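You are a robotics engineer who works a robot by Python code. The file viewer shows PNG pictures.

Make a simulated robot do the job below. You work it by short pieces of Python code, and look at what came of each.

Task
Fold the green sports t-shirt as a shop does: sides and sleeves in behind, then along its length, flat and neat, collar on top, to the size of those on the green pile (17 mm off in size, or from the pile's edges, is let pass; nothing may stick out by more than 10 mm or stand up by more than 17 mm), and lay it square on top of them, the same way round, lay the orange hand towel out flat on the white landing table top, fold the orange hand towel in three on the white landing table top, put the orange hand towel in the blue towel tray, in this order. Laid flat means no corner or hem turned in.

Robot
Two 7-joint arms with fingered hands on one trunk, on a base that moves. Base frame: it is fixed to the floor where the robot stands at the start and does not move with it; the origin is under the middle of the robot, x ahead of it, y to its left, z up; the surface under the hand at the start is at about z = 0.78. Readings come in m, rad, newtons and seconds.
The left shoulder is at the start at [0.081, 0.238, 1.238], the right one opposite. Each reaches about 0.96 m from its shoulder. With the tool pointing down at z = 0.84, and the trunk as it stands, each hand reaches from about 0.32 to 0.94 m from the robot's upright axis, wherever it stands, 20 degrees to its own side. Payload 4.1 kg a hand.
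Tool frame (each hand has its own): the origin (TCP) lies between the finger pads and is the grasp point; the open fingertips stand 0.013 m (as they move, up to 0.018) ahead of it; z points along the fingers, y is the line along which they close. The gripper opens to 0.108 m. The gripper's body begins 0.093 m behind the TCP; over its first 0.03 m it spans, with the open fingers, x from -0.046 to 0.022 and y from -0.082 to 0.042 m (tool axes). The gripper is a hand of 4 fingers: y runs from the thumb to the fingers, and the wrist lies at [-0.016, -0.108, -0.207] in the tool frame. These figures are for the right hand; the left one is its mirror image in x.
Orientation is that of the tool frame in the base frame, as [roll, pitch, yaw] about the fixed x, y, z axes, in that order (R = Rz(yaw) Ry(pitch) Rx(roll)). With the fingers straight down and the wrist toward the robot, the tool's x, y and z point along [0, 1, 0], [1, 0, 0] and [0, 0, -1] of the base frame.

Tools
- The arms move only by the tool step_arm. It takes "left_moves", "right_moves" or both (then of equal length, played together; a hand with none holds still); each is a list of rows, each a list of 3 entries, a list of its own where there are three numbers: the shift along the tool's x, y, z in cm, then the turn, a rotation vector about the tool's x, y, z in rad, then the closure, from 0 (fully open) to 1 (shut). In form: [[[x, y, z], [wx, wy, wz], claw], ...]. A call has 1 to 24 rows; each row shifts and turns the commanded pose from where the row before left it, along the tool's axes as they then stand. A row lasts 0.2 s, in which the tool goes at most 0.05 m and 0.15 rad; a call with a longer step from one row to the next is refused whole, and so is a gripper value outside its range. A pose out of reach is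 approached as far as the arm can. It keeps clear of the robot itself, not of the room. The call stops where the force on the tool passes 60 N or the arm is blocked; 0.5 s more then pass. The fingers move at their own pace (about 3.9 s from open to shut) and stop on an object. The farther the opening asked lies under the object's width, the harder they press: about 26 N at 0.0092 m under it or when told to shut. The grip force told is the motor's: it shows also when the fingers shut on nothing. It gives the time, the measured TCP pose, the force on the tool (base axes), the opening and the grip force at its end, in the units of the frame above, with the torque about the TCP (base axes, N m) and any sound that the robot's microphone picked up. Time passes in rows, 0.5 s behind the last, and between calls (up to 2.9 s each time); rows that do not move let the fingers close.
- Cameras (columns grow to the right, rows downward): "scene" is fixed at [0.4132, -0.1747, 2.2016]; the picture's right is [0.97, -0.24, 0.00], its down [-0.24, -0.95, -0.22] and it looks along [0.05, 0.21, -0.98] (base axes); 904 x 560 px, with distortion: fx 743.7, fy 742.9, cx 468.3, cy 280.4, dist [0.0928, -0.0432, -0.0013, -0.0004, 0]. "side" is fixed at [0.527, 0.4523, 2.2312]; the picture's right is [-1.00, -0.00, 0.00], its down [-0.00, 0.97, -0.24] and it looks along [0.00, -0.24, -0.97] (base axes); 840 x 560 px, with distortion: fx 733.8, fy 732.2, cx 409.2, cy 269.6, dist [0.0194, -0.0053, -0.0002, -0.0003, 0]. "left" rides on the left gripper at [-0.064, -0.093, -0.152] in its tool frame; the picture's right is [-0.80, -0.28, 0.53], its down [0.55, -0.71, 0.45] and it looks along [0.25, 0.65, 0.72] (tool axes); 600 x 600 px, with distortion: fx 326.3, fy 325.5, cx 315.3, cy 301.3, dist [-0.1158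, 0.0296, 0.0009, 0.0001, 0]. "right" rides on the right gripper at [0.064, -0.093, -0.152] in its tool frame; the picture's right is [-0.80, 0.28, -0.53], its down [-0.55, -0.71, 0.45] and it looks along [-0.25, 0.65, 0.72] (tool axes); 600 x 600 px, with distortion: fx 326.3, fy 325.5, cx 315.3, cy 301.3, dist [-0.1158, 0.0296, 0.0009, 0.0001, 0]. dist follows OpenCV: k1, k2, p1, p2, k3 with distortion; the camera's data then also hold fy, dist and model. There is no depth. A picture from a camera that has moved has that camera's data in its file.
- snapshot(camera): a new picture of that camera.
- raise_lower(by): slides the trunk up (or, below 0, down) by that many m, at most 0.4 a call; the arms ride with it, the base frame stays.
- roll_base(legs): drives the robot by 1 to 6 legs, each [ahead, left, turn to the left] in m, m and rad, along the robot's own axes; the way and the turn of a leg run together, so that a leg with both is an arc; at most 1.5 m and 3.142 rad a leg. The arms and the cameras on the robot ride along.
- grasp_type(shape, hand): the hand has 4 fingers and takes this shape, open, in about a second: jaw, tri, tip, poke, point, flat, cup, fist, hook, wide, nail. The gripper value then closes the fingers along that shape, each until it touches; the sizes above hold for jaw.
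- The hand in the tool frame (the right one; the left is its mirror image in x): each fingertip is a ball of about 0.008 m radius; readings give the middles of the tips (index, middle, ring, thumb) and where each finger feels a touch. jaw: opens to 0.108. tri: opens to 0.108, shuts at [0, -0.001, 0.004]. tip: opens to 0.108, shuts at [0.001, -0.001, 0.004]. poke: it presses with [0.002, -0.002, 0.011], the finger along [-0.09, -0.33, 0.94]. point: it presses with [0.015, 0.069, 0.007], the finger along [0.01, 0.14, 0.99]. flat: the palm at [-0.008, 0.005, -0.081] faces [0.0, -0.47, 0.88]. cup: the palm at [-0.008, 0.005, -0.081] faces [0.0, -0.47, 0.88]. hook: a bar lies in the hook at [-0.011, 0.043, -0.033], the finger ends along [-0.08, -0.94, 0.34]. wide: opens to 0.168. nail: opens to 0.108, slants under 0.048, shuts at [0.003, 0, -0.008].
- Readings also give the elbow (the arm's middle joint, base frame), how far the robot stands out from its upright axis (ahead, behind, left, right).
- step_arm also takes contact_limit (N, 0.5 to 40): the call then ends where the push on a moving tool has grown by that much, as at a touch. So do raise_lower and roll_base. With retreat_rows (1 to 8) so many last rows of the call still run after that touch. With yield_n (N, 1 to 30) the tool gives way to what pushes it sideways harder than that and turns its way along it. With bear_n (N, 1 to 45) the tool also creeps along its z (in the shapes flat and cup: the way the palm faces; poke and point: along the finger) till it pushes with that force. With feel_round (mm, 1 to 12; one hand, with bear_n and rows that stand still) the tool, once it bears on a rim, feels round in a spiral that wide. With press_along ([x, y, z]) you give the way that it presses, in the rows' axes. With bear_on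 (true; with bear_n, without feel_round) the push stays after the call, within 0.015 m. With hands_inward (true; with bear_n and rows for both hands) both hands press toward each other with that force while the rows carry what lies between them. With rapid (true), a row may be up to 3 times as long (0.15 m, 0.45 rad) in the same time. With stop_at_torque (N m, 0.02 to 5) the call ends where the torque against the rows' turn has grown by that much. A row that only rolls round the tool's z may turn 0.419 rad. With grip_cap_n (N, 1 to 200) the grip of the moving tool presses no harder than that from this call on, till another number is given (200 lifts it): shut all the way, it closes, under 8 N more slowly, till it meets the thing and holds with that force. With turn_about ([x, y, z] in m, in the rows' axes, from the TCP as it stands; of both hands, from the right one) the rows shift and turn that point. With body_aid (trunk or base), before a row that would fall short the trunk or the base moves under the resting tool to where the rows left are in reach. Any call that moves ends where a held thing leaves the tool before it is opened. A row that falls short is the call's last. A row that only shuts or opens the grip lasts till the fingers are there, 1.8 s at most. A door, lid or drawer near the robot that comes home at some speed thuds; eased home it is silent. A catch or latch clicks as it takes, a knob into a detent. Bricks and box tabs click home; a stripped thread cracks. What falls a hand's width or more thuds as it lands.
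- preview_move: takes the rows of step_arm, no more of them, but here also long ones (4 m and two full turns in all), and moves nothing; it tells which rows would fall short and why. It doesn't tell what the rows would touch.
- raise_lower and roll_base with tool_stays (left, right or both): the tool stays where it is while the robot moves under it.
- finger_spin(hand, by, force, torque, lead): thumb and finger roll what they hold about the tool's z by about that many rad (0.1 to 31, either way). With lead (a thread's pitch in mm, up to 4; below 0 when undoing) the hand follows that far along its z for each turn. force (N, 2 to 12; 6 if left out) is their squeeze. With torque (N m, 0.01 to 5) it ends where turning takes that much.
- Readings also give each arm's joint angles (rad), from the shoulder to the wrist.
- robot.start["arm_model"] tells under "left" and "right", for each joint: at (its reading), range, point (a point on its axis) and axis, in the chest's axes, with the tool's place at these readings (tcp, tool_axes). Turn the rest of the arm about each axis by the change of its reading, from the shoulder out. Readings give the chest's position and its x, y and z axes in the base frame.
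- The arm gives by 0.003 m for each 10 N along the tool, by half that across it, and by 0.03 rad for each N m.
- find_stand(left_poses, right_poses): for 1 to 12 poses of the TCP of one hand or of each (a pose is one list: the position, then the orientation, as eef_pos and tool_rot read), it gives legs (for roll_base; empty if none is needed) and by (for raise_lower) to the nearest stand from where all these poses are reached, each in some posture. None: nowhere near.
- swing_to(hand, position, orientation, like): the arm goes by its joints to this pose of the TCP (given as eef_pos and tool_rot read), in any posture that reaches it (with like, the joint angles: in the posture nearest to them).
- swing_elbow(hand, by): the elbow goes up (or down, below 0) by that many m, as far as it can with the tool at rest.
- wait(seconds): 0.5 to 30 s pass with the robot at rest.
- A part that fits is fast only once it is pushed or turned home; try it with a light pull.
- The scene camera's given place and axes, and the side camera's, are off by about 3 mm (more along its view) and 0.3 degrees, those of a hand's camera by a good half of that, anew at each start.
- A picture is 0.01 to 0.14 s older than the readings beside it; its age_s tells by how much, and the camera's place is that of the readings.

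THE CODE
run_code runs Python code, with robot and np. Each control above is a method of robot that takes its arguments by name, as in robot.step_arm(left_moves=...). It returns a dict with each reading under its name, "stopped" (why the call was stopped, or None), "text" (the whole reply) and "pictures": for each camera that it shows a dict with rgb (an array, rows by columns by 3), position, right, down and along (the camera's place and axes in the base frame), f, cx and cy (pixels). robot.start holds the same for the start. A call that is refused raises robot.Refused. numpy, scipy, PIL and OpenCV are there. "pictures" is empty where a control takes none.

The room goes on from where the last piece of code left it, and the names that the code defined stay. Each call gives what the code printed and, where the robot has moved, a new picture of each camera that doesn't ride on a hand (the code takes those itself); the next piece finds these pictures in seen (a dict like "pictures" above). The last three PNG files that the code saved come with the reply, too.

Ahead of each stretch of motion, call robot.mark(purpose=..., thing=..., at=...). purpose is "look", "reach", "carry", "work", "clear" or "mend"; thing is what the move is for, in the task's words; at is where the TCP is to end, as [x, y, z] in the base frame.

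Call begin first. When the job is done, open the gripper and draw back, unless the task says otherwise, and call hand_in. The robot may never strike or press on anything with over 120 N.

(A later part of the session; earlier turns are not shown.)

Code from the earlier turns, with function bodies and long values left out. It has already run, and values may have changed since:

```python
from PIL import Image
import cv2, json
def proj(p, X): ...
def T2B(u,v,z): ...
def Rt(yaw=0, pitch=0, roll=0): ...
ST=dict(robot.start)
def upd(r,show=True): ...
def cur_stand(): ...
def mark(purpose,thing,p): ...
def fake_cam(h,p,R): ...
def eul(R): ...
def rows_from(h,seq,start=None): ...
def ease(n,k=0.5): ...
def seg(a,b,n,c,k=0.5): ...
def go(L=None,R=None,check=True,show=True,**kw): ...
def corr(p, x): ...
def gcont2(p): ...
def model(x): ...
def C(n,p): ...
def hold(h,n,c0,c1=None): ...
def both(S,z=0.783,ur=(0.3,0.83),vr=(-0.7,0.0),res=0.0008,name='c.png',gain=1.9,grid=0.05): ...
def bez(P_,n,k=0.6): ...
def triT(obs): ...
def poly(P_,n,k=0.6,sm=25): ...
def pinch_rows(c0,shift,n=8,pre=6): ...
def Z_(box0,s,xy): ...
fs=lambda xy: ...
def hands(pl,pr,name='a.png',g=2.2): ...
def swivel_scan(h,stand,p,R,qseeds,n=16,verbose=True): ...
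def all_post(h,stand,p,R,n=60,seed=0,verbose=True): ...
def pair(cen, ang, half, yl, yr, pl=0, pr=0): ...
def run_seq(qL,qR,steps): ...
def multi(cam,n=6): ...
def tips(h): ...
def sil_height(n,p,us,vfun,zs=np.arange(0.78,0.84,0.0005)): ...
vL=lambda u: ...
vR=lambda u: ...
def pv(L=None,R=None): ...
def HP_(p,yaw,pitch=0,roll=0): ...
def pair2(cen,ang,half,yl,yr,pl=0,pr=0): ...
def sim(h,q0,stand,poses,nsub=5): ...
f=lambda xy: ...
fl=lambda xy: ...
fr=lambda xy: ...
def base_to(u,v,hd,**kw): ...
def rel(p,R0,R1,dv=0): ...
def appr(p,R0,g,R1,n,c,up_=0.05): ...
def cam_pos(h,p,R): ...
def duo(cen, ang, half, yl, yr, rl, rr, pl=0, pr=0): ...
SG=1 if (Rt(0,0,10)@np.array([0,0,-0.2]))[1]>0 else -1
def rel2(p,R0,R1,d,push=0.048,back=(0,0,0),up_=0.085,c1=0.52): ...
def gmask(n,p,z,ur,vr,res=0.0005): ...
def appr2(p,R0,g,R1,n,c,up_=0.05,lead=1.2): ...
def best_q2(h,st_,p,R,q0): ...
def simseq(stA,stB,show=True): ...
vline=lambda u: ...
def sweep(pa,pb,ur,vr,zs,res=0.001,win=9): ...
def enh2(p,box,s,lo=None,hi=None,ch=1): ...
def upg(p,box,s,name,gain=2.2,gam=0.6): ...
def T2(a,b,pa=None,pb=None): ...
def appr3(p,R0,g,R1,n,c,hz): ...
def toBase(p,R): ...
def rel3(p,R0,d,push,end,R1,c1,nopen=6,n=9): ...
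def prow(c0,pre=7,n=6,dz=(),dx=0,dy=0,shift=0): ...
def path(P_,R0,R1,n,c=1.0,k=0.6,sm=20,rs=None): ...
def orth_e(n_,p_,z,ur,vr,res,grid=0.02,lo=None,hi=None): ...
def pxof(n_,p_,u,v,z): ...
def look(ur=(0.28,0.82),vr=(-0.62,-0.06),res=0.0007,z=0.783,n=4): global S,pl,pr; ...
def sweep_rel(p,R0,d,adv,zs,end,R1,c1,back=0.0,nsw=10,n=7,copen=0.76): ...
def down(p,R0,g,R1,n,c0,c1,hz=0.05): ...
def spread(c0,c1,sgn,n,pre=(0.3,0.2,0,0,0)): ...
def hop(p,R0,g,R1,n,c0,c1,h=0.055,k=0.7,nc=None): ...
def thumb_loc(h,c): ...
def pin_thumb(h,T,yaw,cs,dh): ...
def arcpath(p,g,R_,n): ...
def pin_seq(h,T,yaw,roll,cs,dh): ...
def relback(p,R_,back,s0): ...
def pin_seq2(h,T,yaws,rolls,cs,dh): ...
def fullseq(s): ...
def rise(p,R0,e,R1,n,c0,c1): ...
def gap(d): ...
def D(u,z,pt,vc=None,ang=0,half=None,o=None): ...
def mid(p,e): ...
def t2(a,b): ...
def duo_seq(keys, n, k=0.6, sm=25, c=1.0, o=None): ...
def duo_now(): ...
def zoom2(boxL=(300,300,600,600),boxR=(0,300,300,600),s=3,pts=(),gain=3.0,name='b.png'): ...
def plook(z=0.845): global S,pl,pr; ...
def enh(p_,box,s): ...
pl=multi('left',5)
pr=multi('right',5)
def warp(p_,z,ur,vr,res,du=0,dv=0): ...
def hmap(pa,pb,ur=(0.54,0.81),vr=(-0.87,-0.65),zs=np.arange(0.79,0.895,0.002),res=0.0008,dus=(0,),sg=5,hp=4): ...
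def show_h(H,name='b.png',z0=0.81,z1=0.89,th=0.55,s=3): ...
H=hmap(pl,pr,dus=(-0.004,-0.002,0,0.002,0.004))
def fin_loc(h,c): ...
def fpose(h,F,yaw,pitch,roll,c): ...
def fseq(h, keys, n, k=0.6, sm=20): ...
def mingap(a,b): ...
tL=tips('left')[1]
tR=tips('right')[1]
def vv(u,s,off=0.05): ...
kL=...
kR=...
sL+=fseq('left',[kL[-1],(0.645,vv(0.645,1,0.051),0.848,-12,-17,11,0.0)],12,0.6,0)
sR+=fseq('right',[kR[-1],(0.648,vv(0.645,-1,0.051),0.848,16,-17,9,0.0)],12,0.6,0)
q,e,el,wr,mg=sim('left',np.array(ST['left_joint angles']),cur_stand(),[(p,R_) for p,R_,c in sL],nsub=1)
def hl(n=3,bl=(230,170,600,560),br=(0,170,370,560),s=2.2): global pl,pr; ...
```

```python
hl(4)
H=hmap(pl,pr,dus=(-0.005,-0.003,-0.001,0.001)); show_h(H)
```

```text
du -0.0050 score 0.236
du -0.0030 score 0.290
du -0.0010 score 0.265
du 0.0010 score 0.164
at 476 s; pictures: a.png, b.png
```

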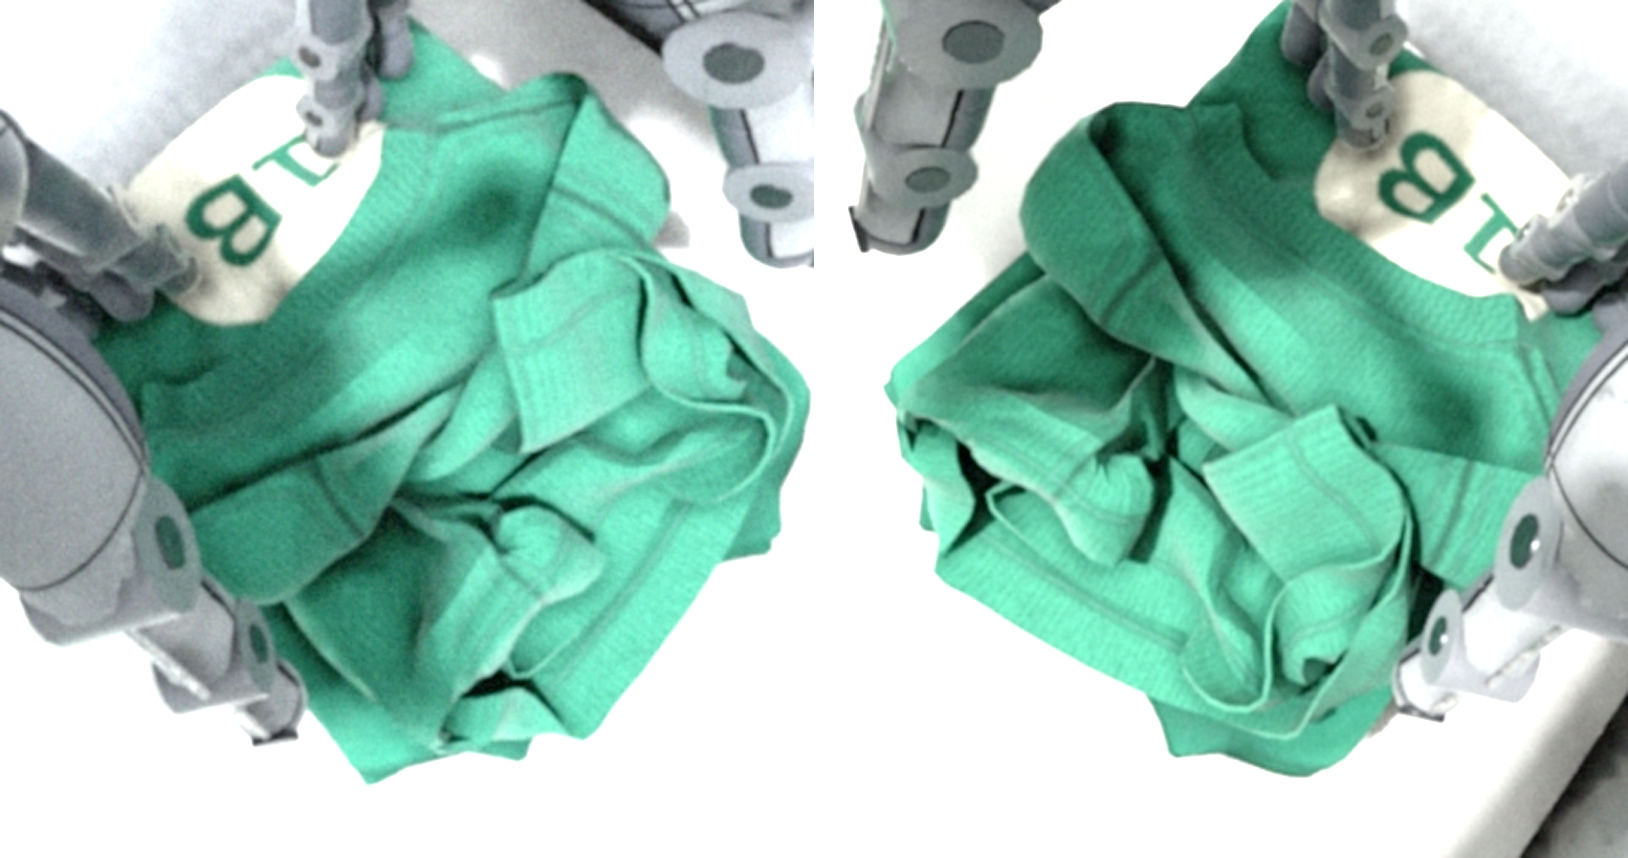

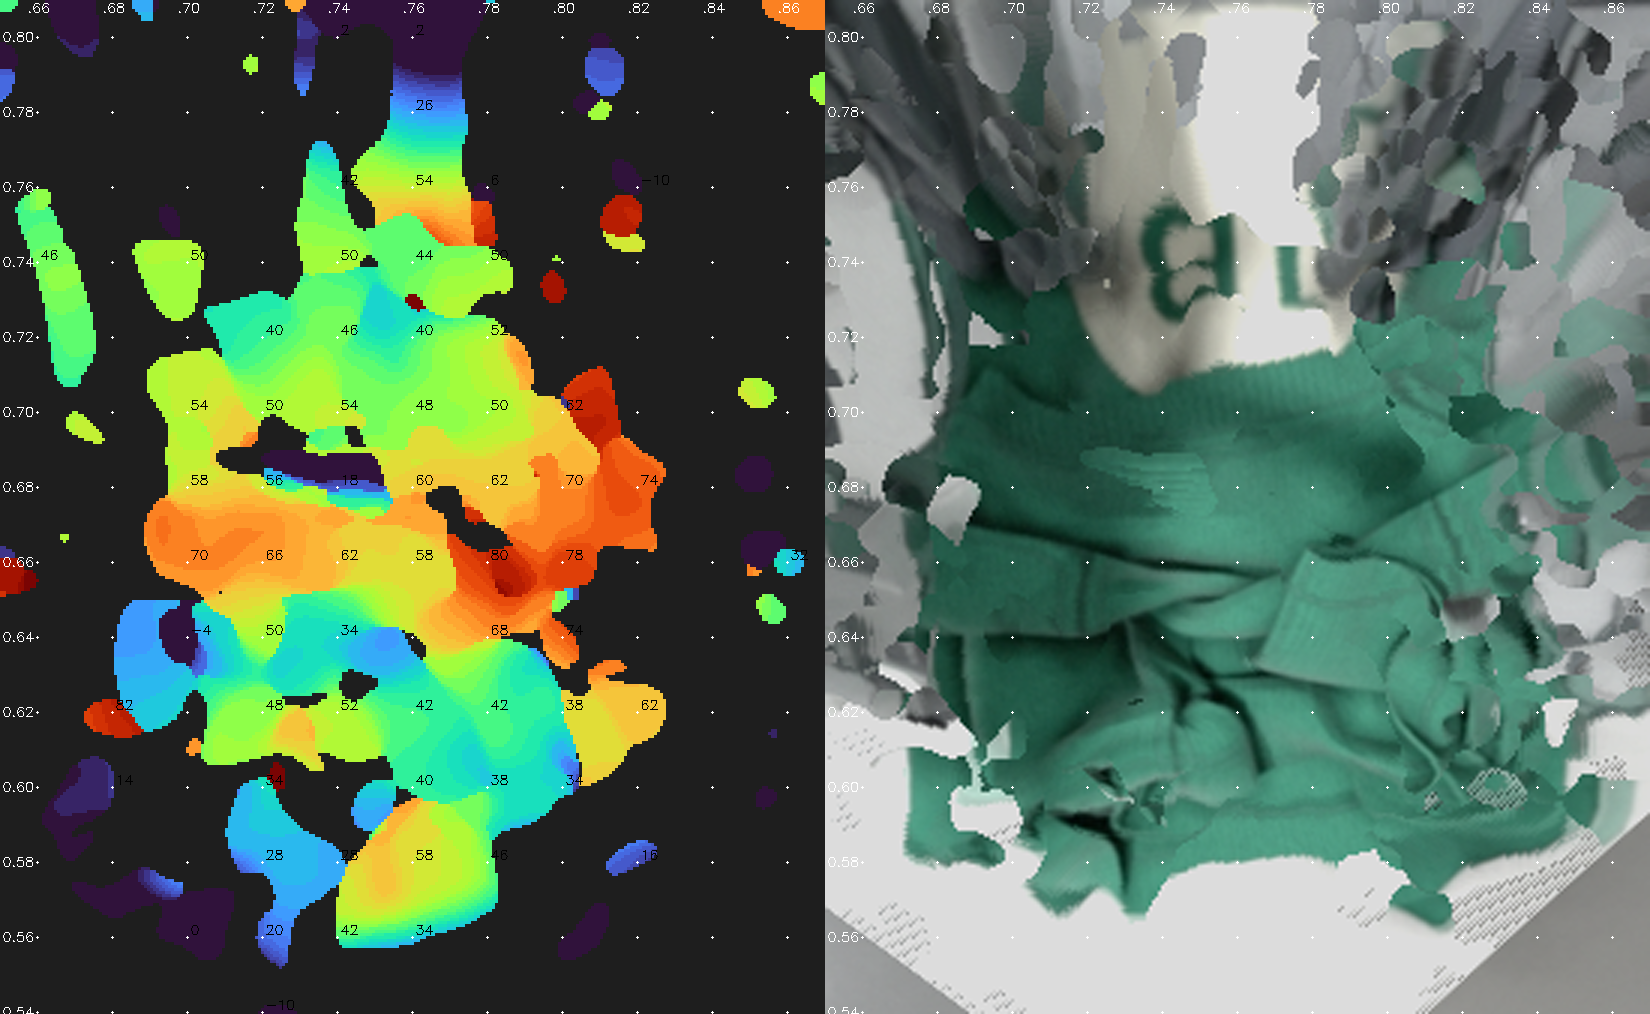

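```python
tL=tips('left')[1]; tR=tips('right')[1]
kL=[(*tL,-12,-17,11,0),(0.733,-0.708,0.887,-14,-16,11,0),(0.685,-0.724,0.897,-22,-13,11,0),(0.648,-0.731,0.884,-25,-11,10,0),(0.636,-0.731,0.845,-25,-11,10,0),(0.60,-0.718,0.839,-25,-11,10,0),(0.562,-0.701,0.836,-25,-11,10,0),(0.545,-0.694,0.846,-25,-11,10,0)]
kR=[(*tR,16,-17,9,0),(0.741,-0.805,0.887,16,-16,9,0),(0.70,-0.802,0.896,16,-14,9,0),(0.672,-0.799,0.884,16,-12,9,0),(0.646,-0.799,0.868,16,-11,9,0),(0.626,-0.802,0.850,16,-11,8,0),(0.60,-0.806,0.839,16,-11,8,0),(0.562,-0.814,0.836,16,-11,8,0),(0.545,-0.817,0.846,16,-11,8,0)]
sL=fseq('left',kL,24,0.3,10); sR=fseq('right',kR,24,0.3,10)
print('gap',mingap(sL,sR))
q,e,el,wr,mg=sim('right',np.array(ST['right_joint angles']),cur_stand(),[(p,R_) for p,R_,c in sR],nsub=1); print(e,np.round(el[:,1].min(),3),mg)
mark('work','green sports t-shirt',sR[-1][0])
assert mingap(sL,sR)>0.05 and el[:,1].min()>-0.86
r=go(L=sL,R=sR)
hl(3,(230,100,600,470),(0,100,370,470))
```

```text
gap 0.06021396257246908
0.0001848765611226276 -0.847 0.6142722165639166
left p [ 0.4866 -0.6767  0.8644] yaw -24.8 z [-0.24 -0.08 -0.97] F [-1.9 -1.2  0.7] w 0.1071 gf 0.0 elb [ 0.53 -0.27  1.13] q [ 0.83  0.16 -1.49  1.55  0.34 -1.32  1.81]
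right p [ 0.4822 -0.8238  0.8634] yaw 15.9 z [-0.22  0.09 -0.97] F [ 0.3  0.3 -2.5] w 0.1039 gf 0.0 elb [ 0.09 -0.84  1.13] q [ 0.37  0.76 -0.61  1.67  1.02 -1.11 -0.12]
t 481.2 base [ 0.096 -0.316] hd -26.7 chest z 1.3843 out [0.66, 0.29, 0.31, 0.57]
{"left joints allow a turn about the tool's z of": [2.443, -1.047], "right joints allow a turn about the tool's z of": [0.873, -2.094]}
at 481 s; pictures: scene, side, a.png
```

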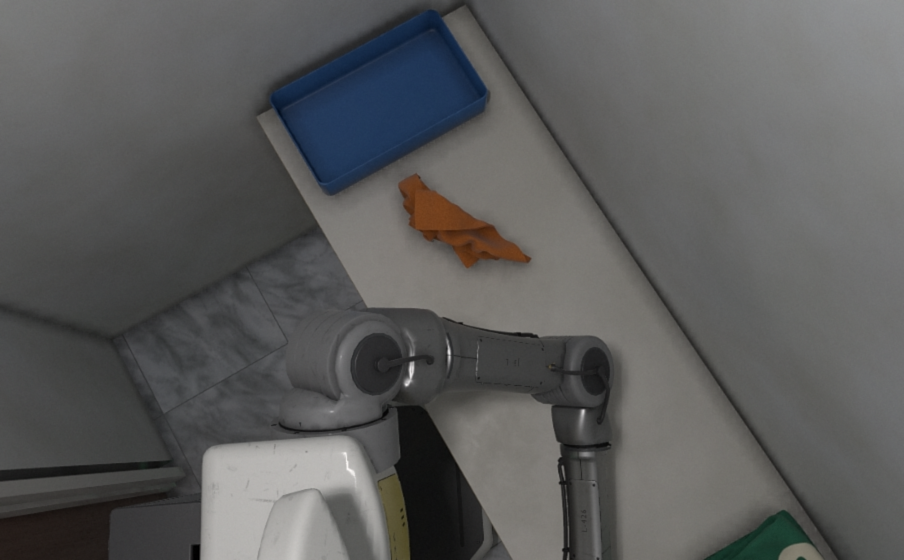

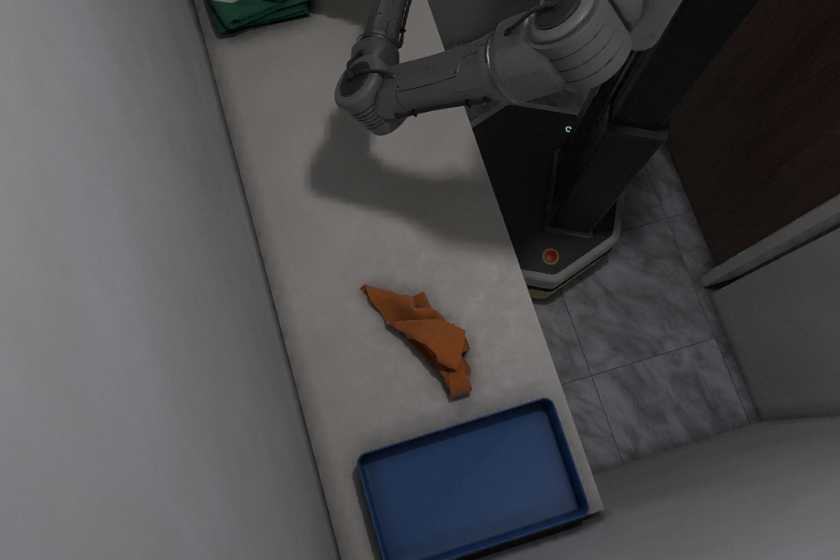

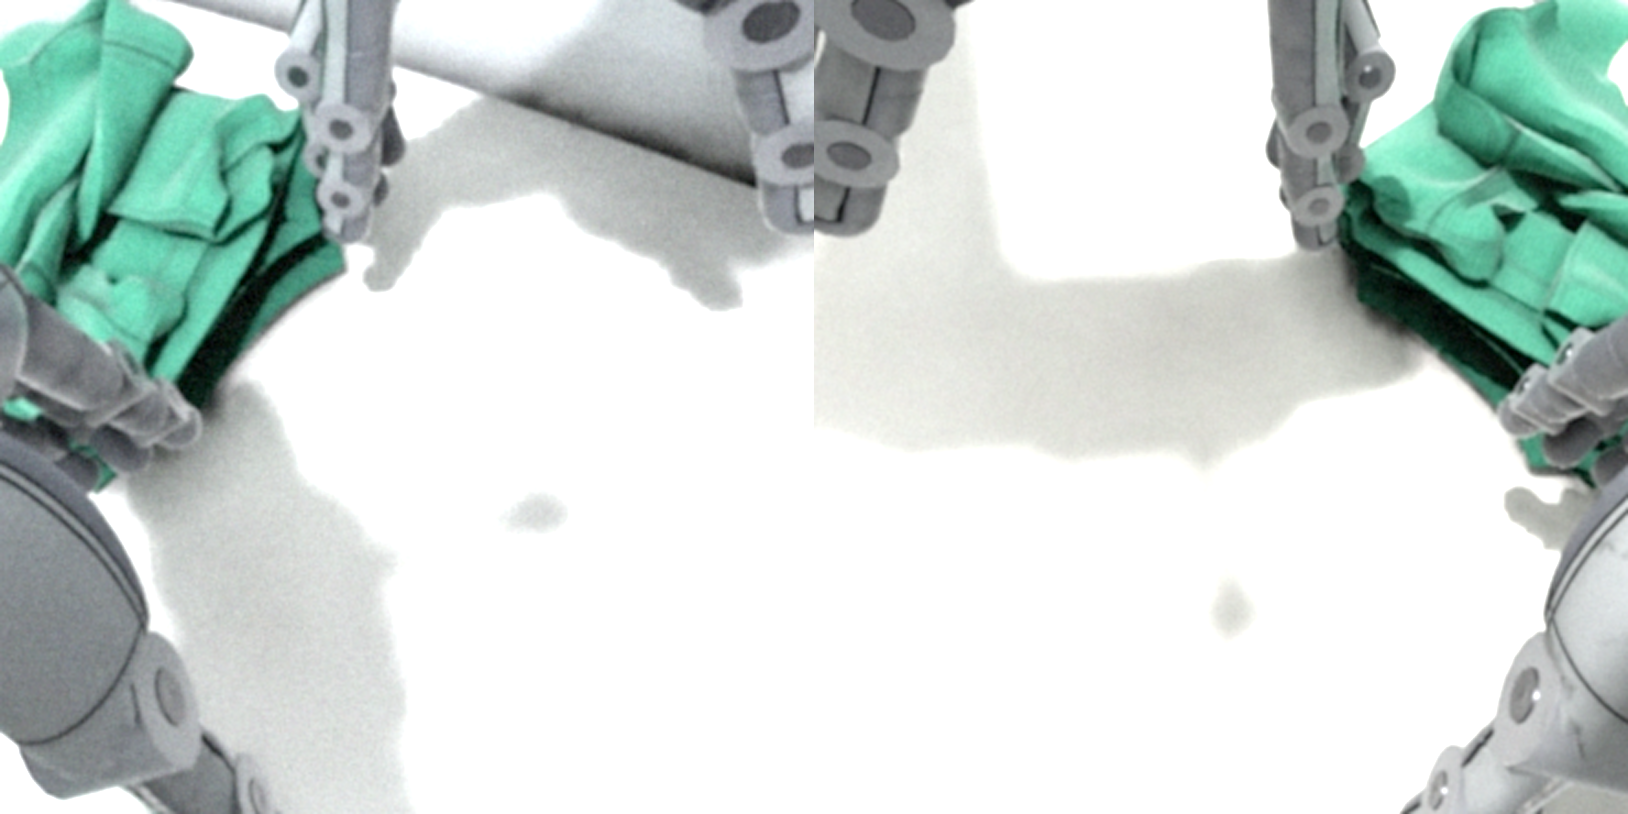

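```python
tL=tips('left')[1]; tR=tips('right')[1]
kL=[(*tL,-25,-11,10,0),(0.545,-0.696,0.885,-23,-12,10,0),(0.62,-0.704,0.908,-18,-14,11,0),(0.715,-0.705,0.905,-13,-16,11,0),(0.74,-0.705,0.885,-12,-17,11,0),(0.741,-0.705,0.862,-12,-17,11,0)]
kR=[(*tR,16,-11,8,0),(0.545,-0.815,0.885,16,-12,8,0),(0.62,-0.810,0.908,16,-14,9,0),(0.718,-0.806,0.905,16,-16,9,0),(0.743,-0.805,0.885,16,-17,9,0),(0.744,-0.805,0.862,16,-17,9,0)]
sL=fseq('left',kL,15,0.7,25); sR=fseq('right',kR,15,0.7,25)
print('gap',mingap(sL,sR))
mark('reach','green sports t-shirt',sR[-1][0])
r=go(L=sL,R=sR)
hl(4)
H=hmap(pl,pr,dus=(-0.004,-0.003,-0.002,-0.001)); show_h(H)
```

```text
gap 0.05944207826667393
left p [ 0.683  -0.7029  0.8854] yaw -12.1 z [-0.32 -0.13 -0.94] F [-3.3  0.1  1.8] w 0.1071 gf 0.0 elb [ 0.56 -0.31  1.18] q [ 1.01  0.14 -1.27  1.05  0.67 -1.12  1.57]
right p [ 0.6863 -0.8104  0.8859] yaw 16.2 z [-0.32  0.07 -0.95] F [ 0.8 -1.   0.2] w 0.1039 gf 0.0 elb [ 0.33 -0.76  1.2 ] q [ 0.95  0.35 -0.74  0.77  1.13 -1.13 -0.33]
t 485.4 base [ 0.096 -0.316] hd -26.7 chest z 1.3847 out [0.84, 0.29, 0.31, 0.38]
{"left joints allow a turn about the tool's z of": [0.873, -0.524], "right joints allow a turn about the tool's z of": [0.175, 0.0]}
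du -0.0040 score 0.326
du -0.0030 score 0.340
du -0.0020 score 0.333
du -0.0010 score 0.296
at 485 s; pictures: scene, side, a.png, b.png
```

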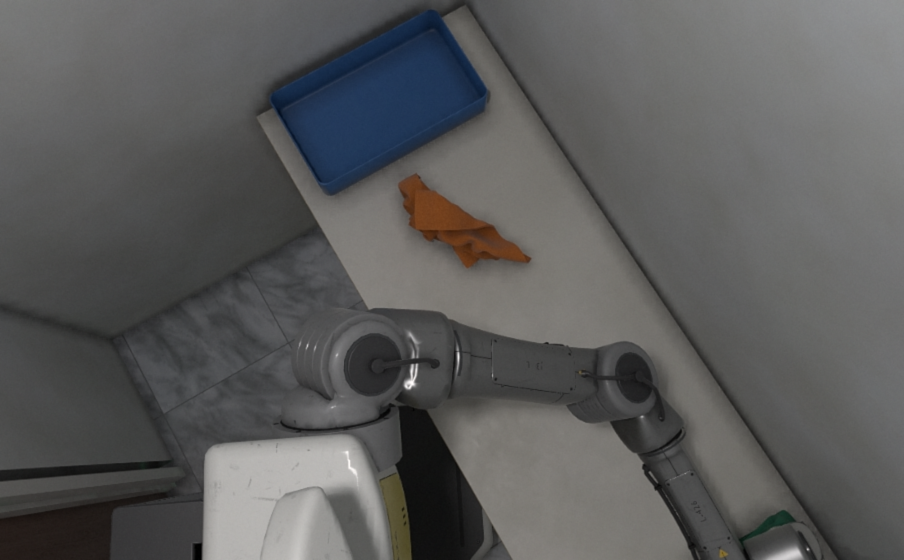

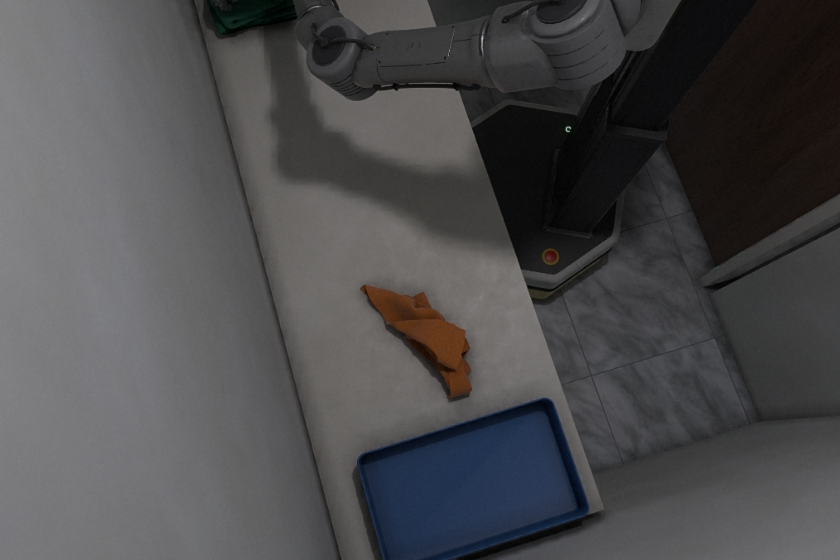

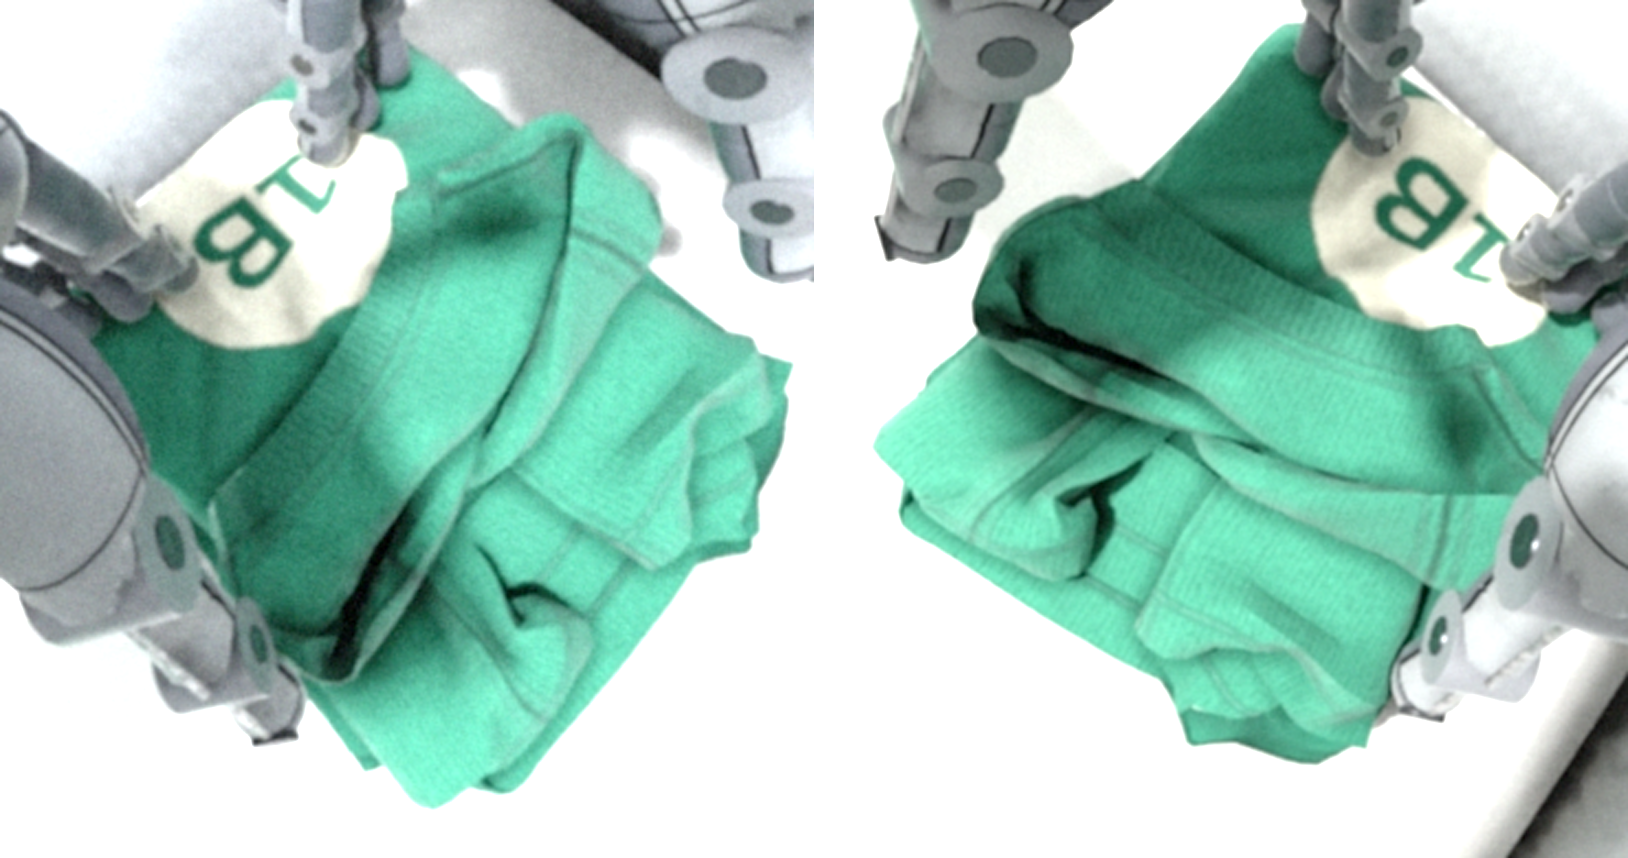

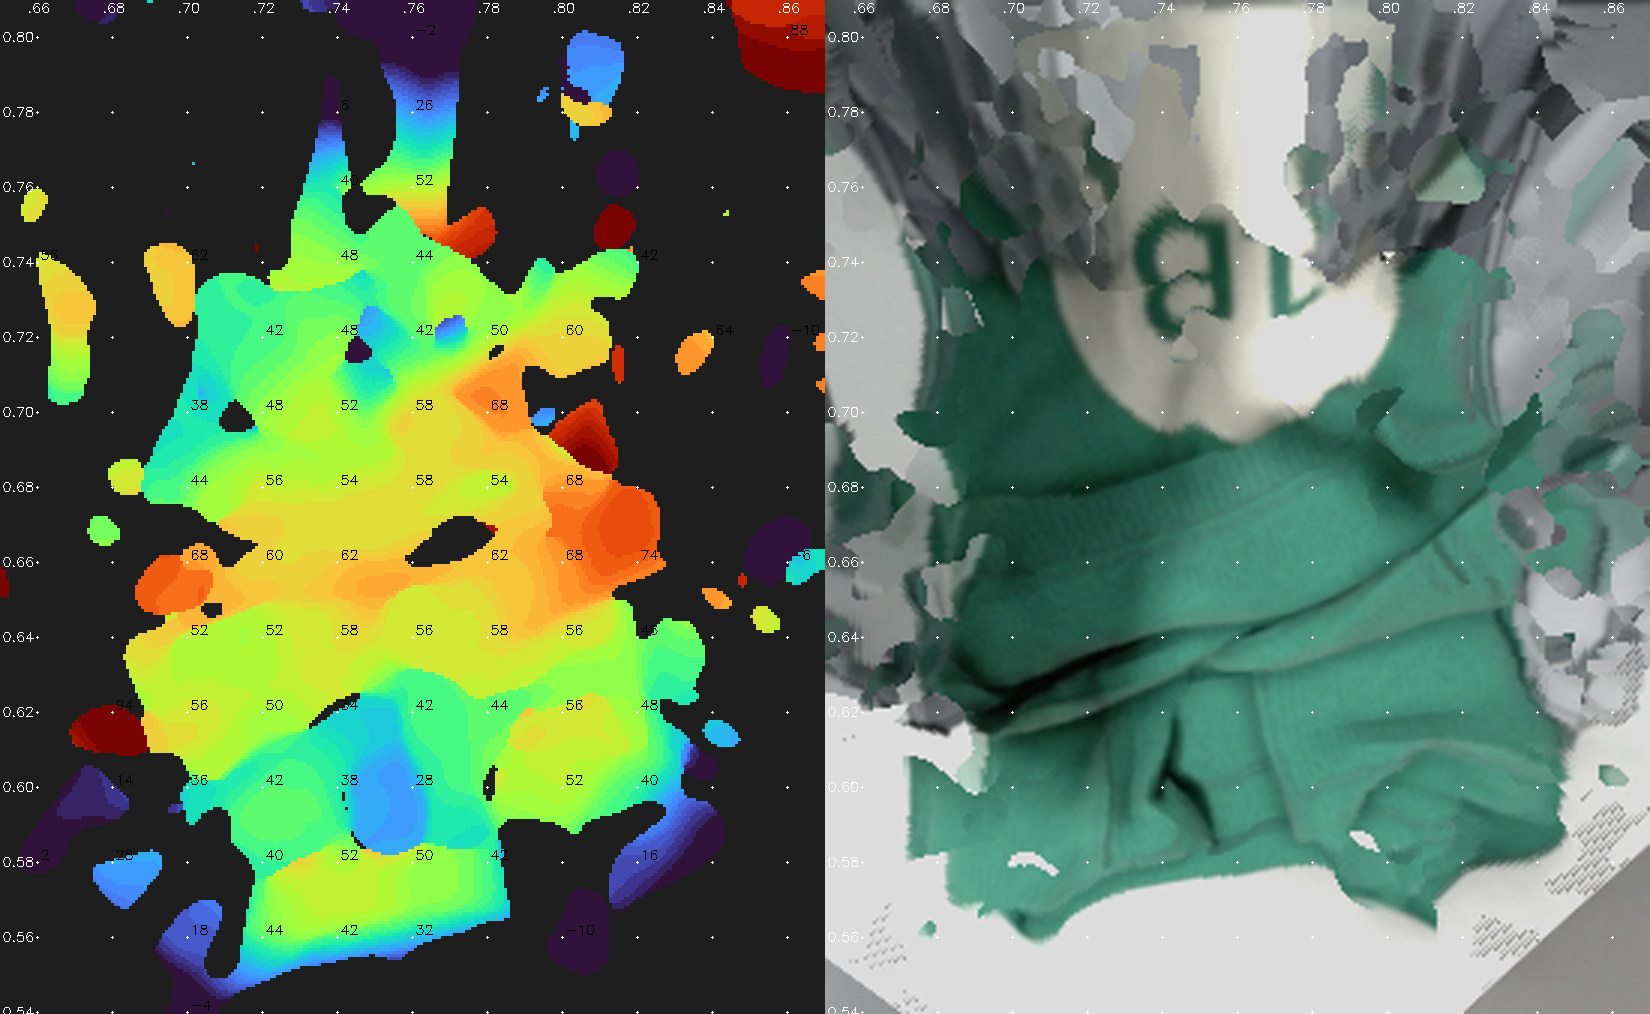

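```python
tL=tips('left')[1]; tR=tips('right')[1]
kL=[(*tL,-12,-17,11,0),(0.727,-0.705,0.851,-12,-16,11,0),(0.69,-0.706,0.848,-12,-15,11,0),(0.625,-0.708,0.849,-12,-14,11,0)]
kR=[(*tR,16,-17,9,0),(0.738,-0.805,0.854,16,-16,9,0),(0.70,-0.806,0.852,16,-15,9,0),(0.632,-0.808,0.851,16,-14,9,0)]
sL=fseq('left',kL,15,0.5,25); sR=fseq('right',kR,15,0.5,25)
print('gap',mingap(sL,sR))
mark('work','green sports t-shirt',sR[-1][0])
r=go(L=sL,R=sR)
hl(3,(200,60,600,460),(0,60,400,460),2)
```

```text
gap 0.05767254168302376
left p [ 0.5653 -0.7044  0.8701] yaw -12.1 z [-0.28 -0.14 -0.95] F [-2.6 -0.3 -0.6] w 0.1057 gf 0.0 elb [ 0.53 -0.3   1.14] q [ 0.89  0.12 -1.35  1.32  0.45 -1.28  1.83]
right p [ 0.5723 -0.8163  0.872 ] yaw 16.3 z [-0.28  0.09 -0.96] F [ 1.6 -0.6  0.9] w 0.1039 gf 0.0 elb [ 0.19 -0.83  1.14] q [ 0.6   0.6  -0.67  1.39  1.04 -1.18 -0.14]
t 489.7 base [ 0.096 -0.316] hd -26.7 chest z 1.3845 out [0.74, 0.29, 0.31, 0.5]
{"left joints allow a turn about the tool's z of": [2.094, -0.873], "right joints allow a turn about the tool's z of": [0.349, -0.873]}
at 490 s; pictures: scene, side, a.png
```

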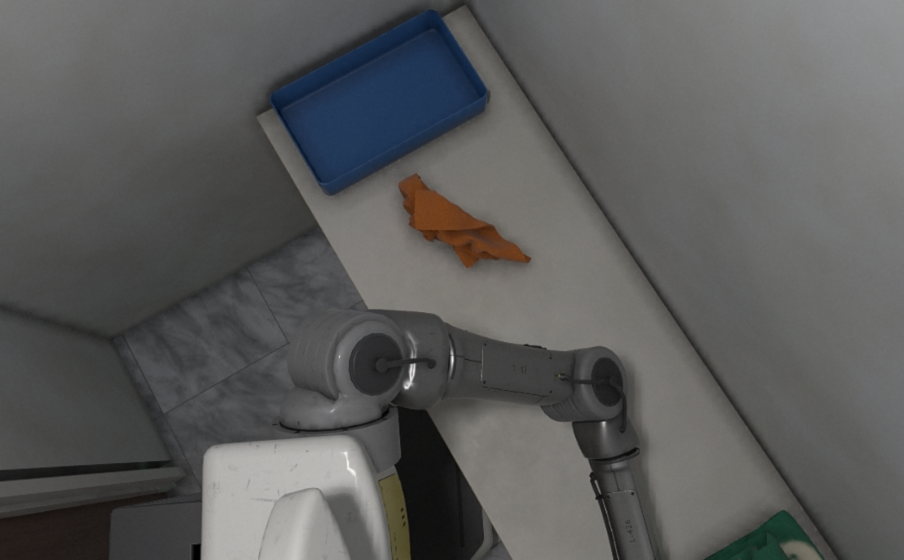

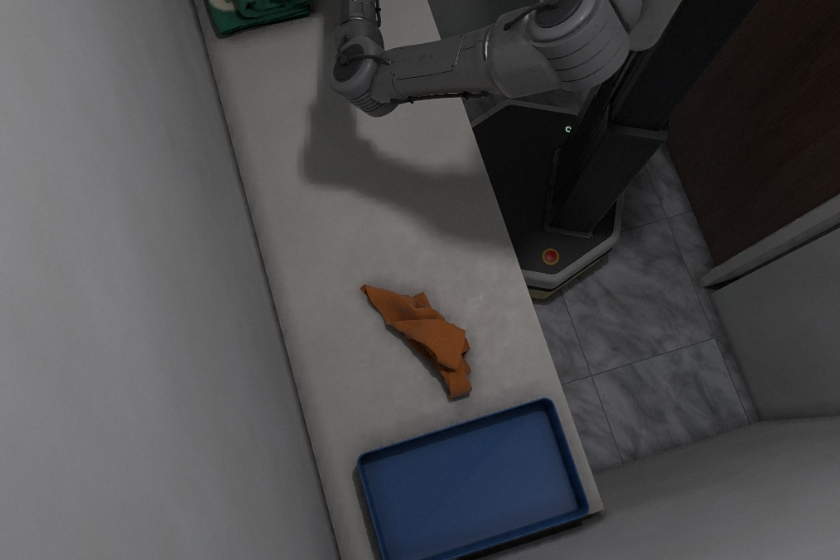

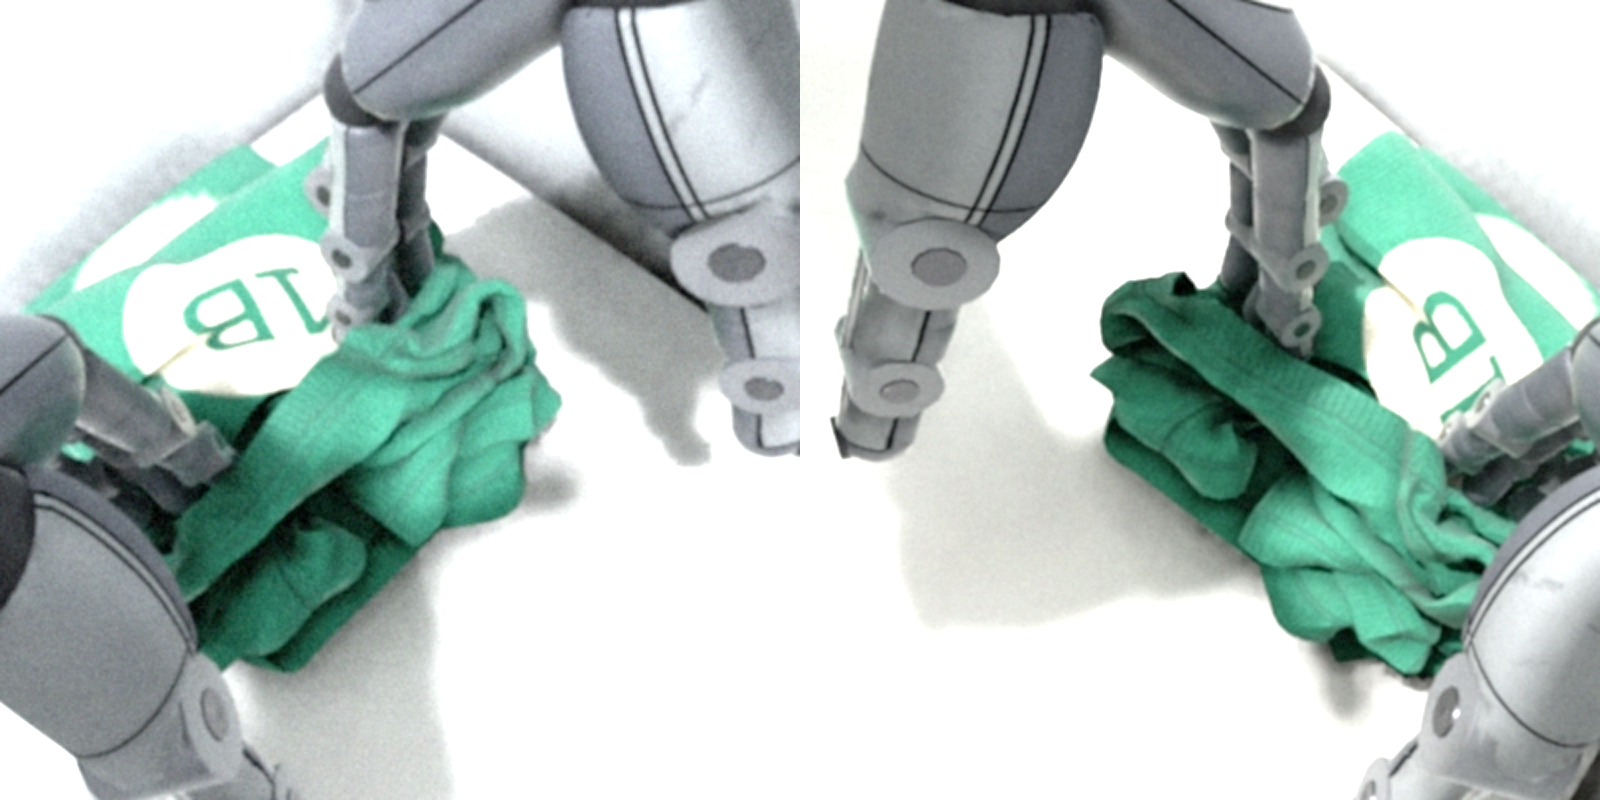

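```python
S={n_:multi(n_,4) for n_ in('scene','side')}
pl=multi('left',4); pr=multi('right',4)
Image.fromarray(np.hstack([orth_e(n_,p_,0.838,(0.51,0.82),(-0.87,-0.63),0.0005,grid=0.02) for n_,p_ in(('scene',S['scene']),('side',S['side']),('left',pl),('right',pr))])).save('c.png')
a=upg(S['scene'],(680,480,840,560),6,None,gain=2.6,gam=0.6); b=upg(S['side'],(180,0,340,80),6,None,gain=2.6,gam=0.6)
Image.fromarray(np.hstack([a,b])).save('d.png')
H=hmap(pl,pr,ur=(0.52,0.80),dus=(-0.003,)); show_h(H)
```

```text
at 490 s; pictures: c.png, d.png, b.png
```

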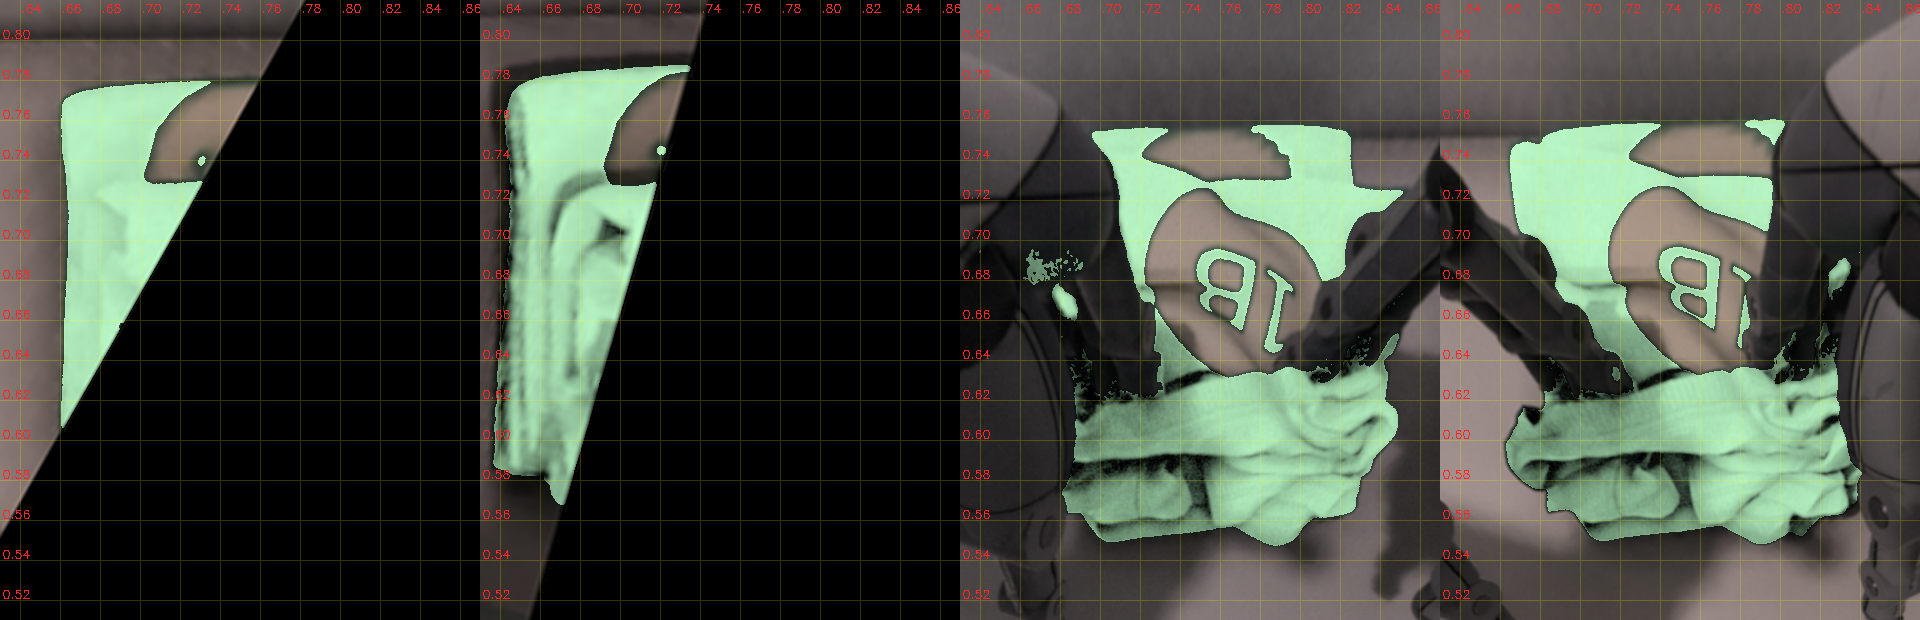

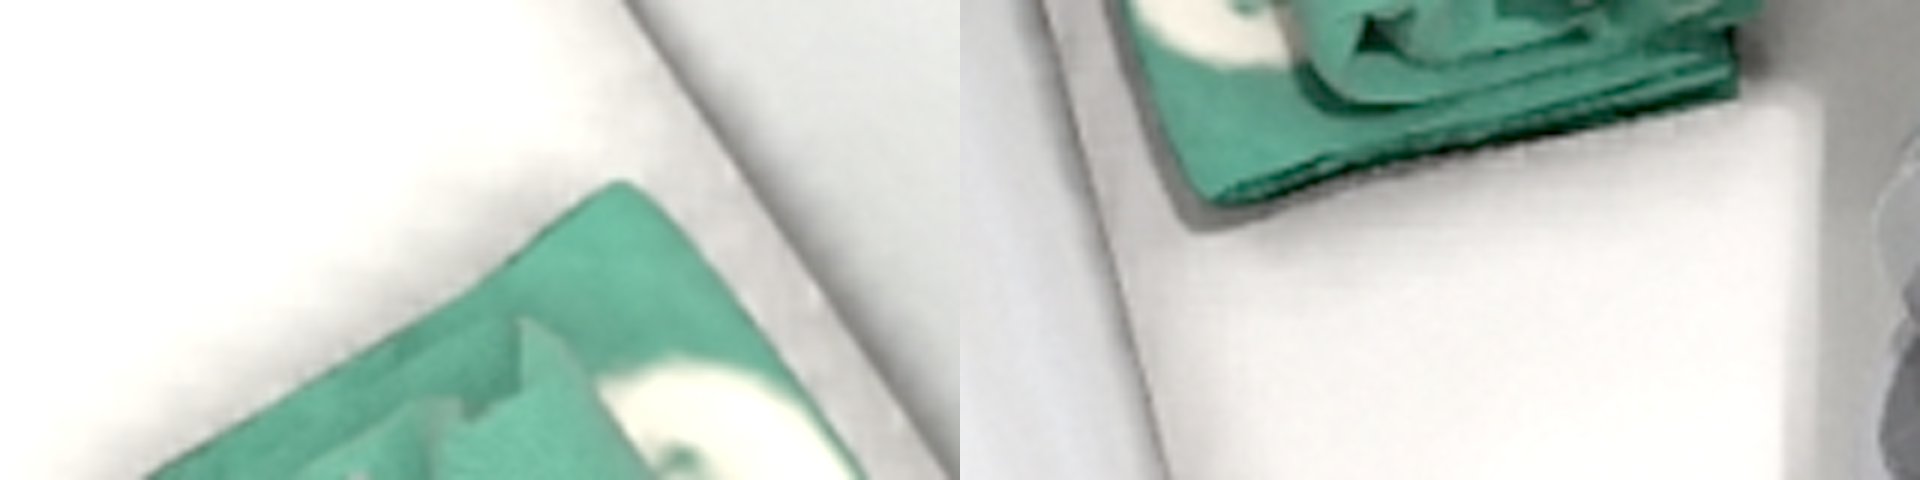

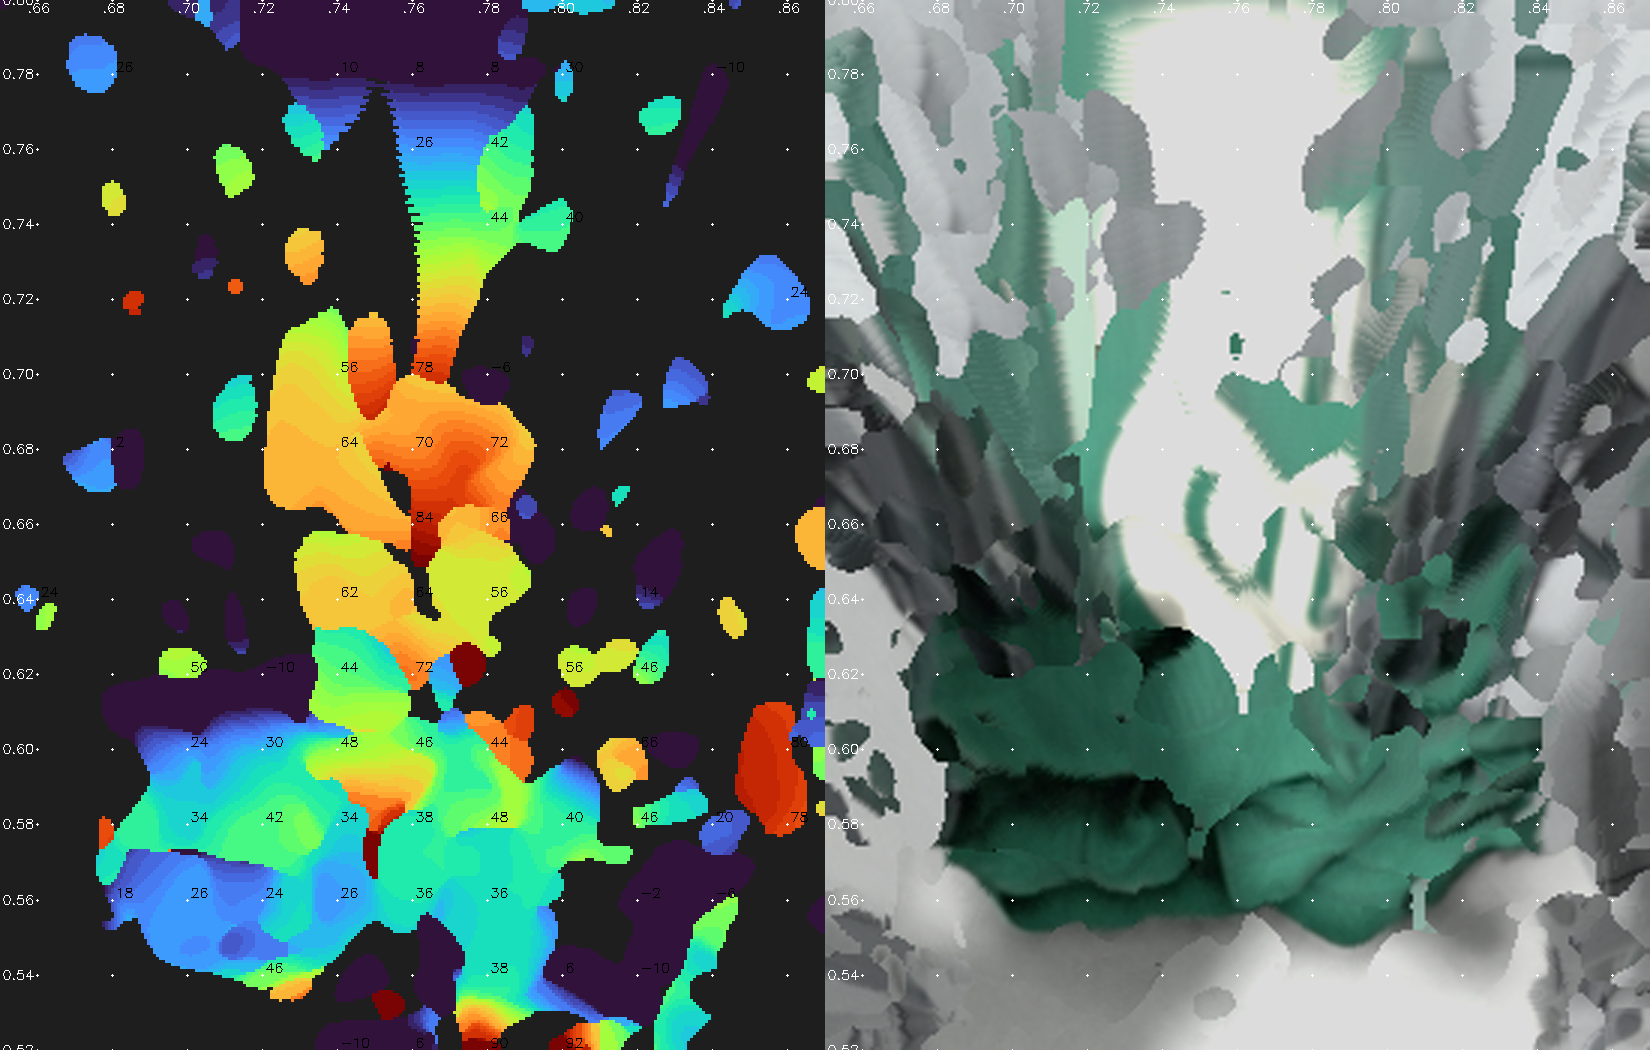

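```python
tL=tips('left')[1]; tR=tips('right')[1]
kL=[(*tL,-12,-14,11,0),(0.620,-0.708,0.861,-12,-13,11,0),(0.59,-0.707,0.862,-12,-12,11,0),(0.555,-0.706,0.856,-12,-10,11,0),(0.52,-0.705,0.846,-12,-8,11,0)]
kR=[(*tR,16,-14,9,0),(0.627,-0.809,0.863,16,-13,9,0),(0.595,-0.811,0.863,16,-12,9,0),(0.558,-0.813,0.857,16,-10,9,0),(0.522,-0.815,0.846,16,-8,9,0)]
sL=fseq('left',kL,15,0.5,20); sR=fseq('right',kR,15,0.5,20)
q,e,el,wr,mg=sim('right',np.array(ST['right_joint angles']),cur_stand(),[(p,R_) for p,R_,c in sR],nsub=1); print('gap',mingap(sL,sR),e,np.round(el[:,1].min(),3),mg)
mark('mend','green sports t-shirt',sR[-1][0])
if el[:,1].min()<-0.852: upd(robot.swing_elbow(hand='right',by=-0.05))
r=go(L=sL,R=sR)
hl(3,(100,0,500,400),(100,0,500,400),2)
S={n_:multi(n_,4) for n_ in('scene','side')}
a=upg(S['scene'],(680,480,840,560),6,None,gain=2.6,gam=0.6); b=upg(S['side'],(180,0,340,80),6,None,gain=2.6,gam=0.6)
Image.fromarray(np.hstack([a,b])).save('d.png')
```

```text
gap 0.06608329563036025 0.00019608168080025297 -0.847 0.785501909066888
left p [ 0.4588 -0.701   0.8593] yaw -11.8 z [-0.17 -0.16 -0.97] F [-2.6 -0.3  0.8] w 0.1057 gf 0.1 elb [ 0.48 -0.3   1.11] q [ 0.78  0.02 -1.49  1.44  0.21 -1.46  2.03]
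right p [ 0.4608 -0.8225  0.8603] yaw 15.8 z [-0.17  0.11 -0.98] F [ 0.7  0.4 -0.2] w 0.1036 gf 0.0 elb [ 0.06 -0.84  1.12] q [ 0.29  0.78 -0.56  1.73  1.02 -1.06 -0.15]
t 493.6 base [ 0.096 -0.316] hd -26.7 chest z 1.3841 out [0.64, 0.29, 0.31, 0.58]
{"left joints allow a turn about the tool's z of": [2.967, -0.698], "right joints allow a turn about the tool's z of": [0.524, -2.967]}
at 494 s; pictures: scene, side, a.png, d.png
```

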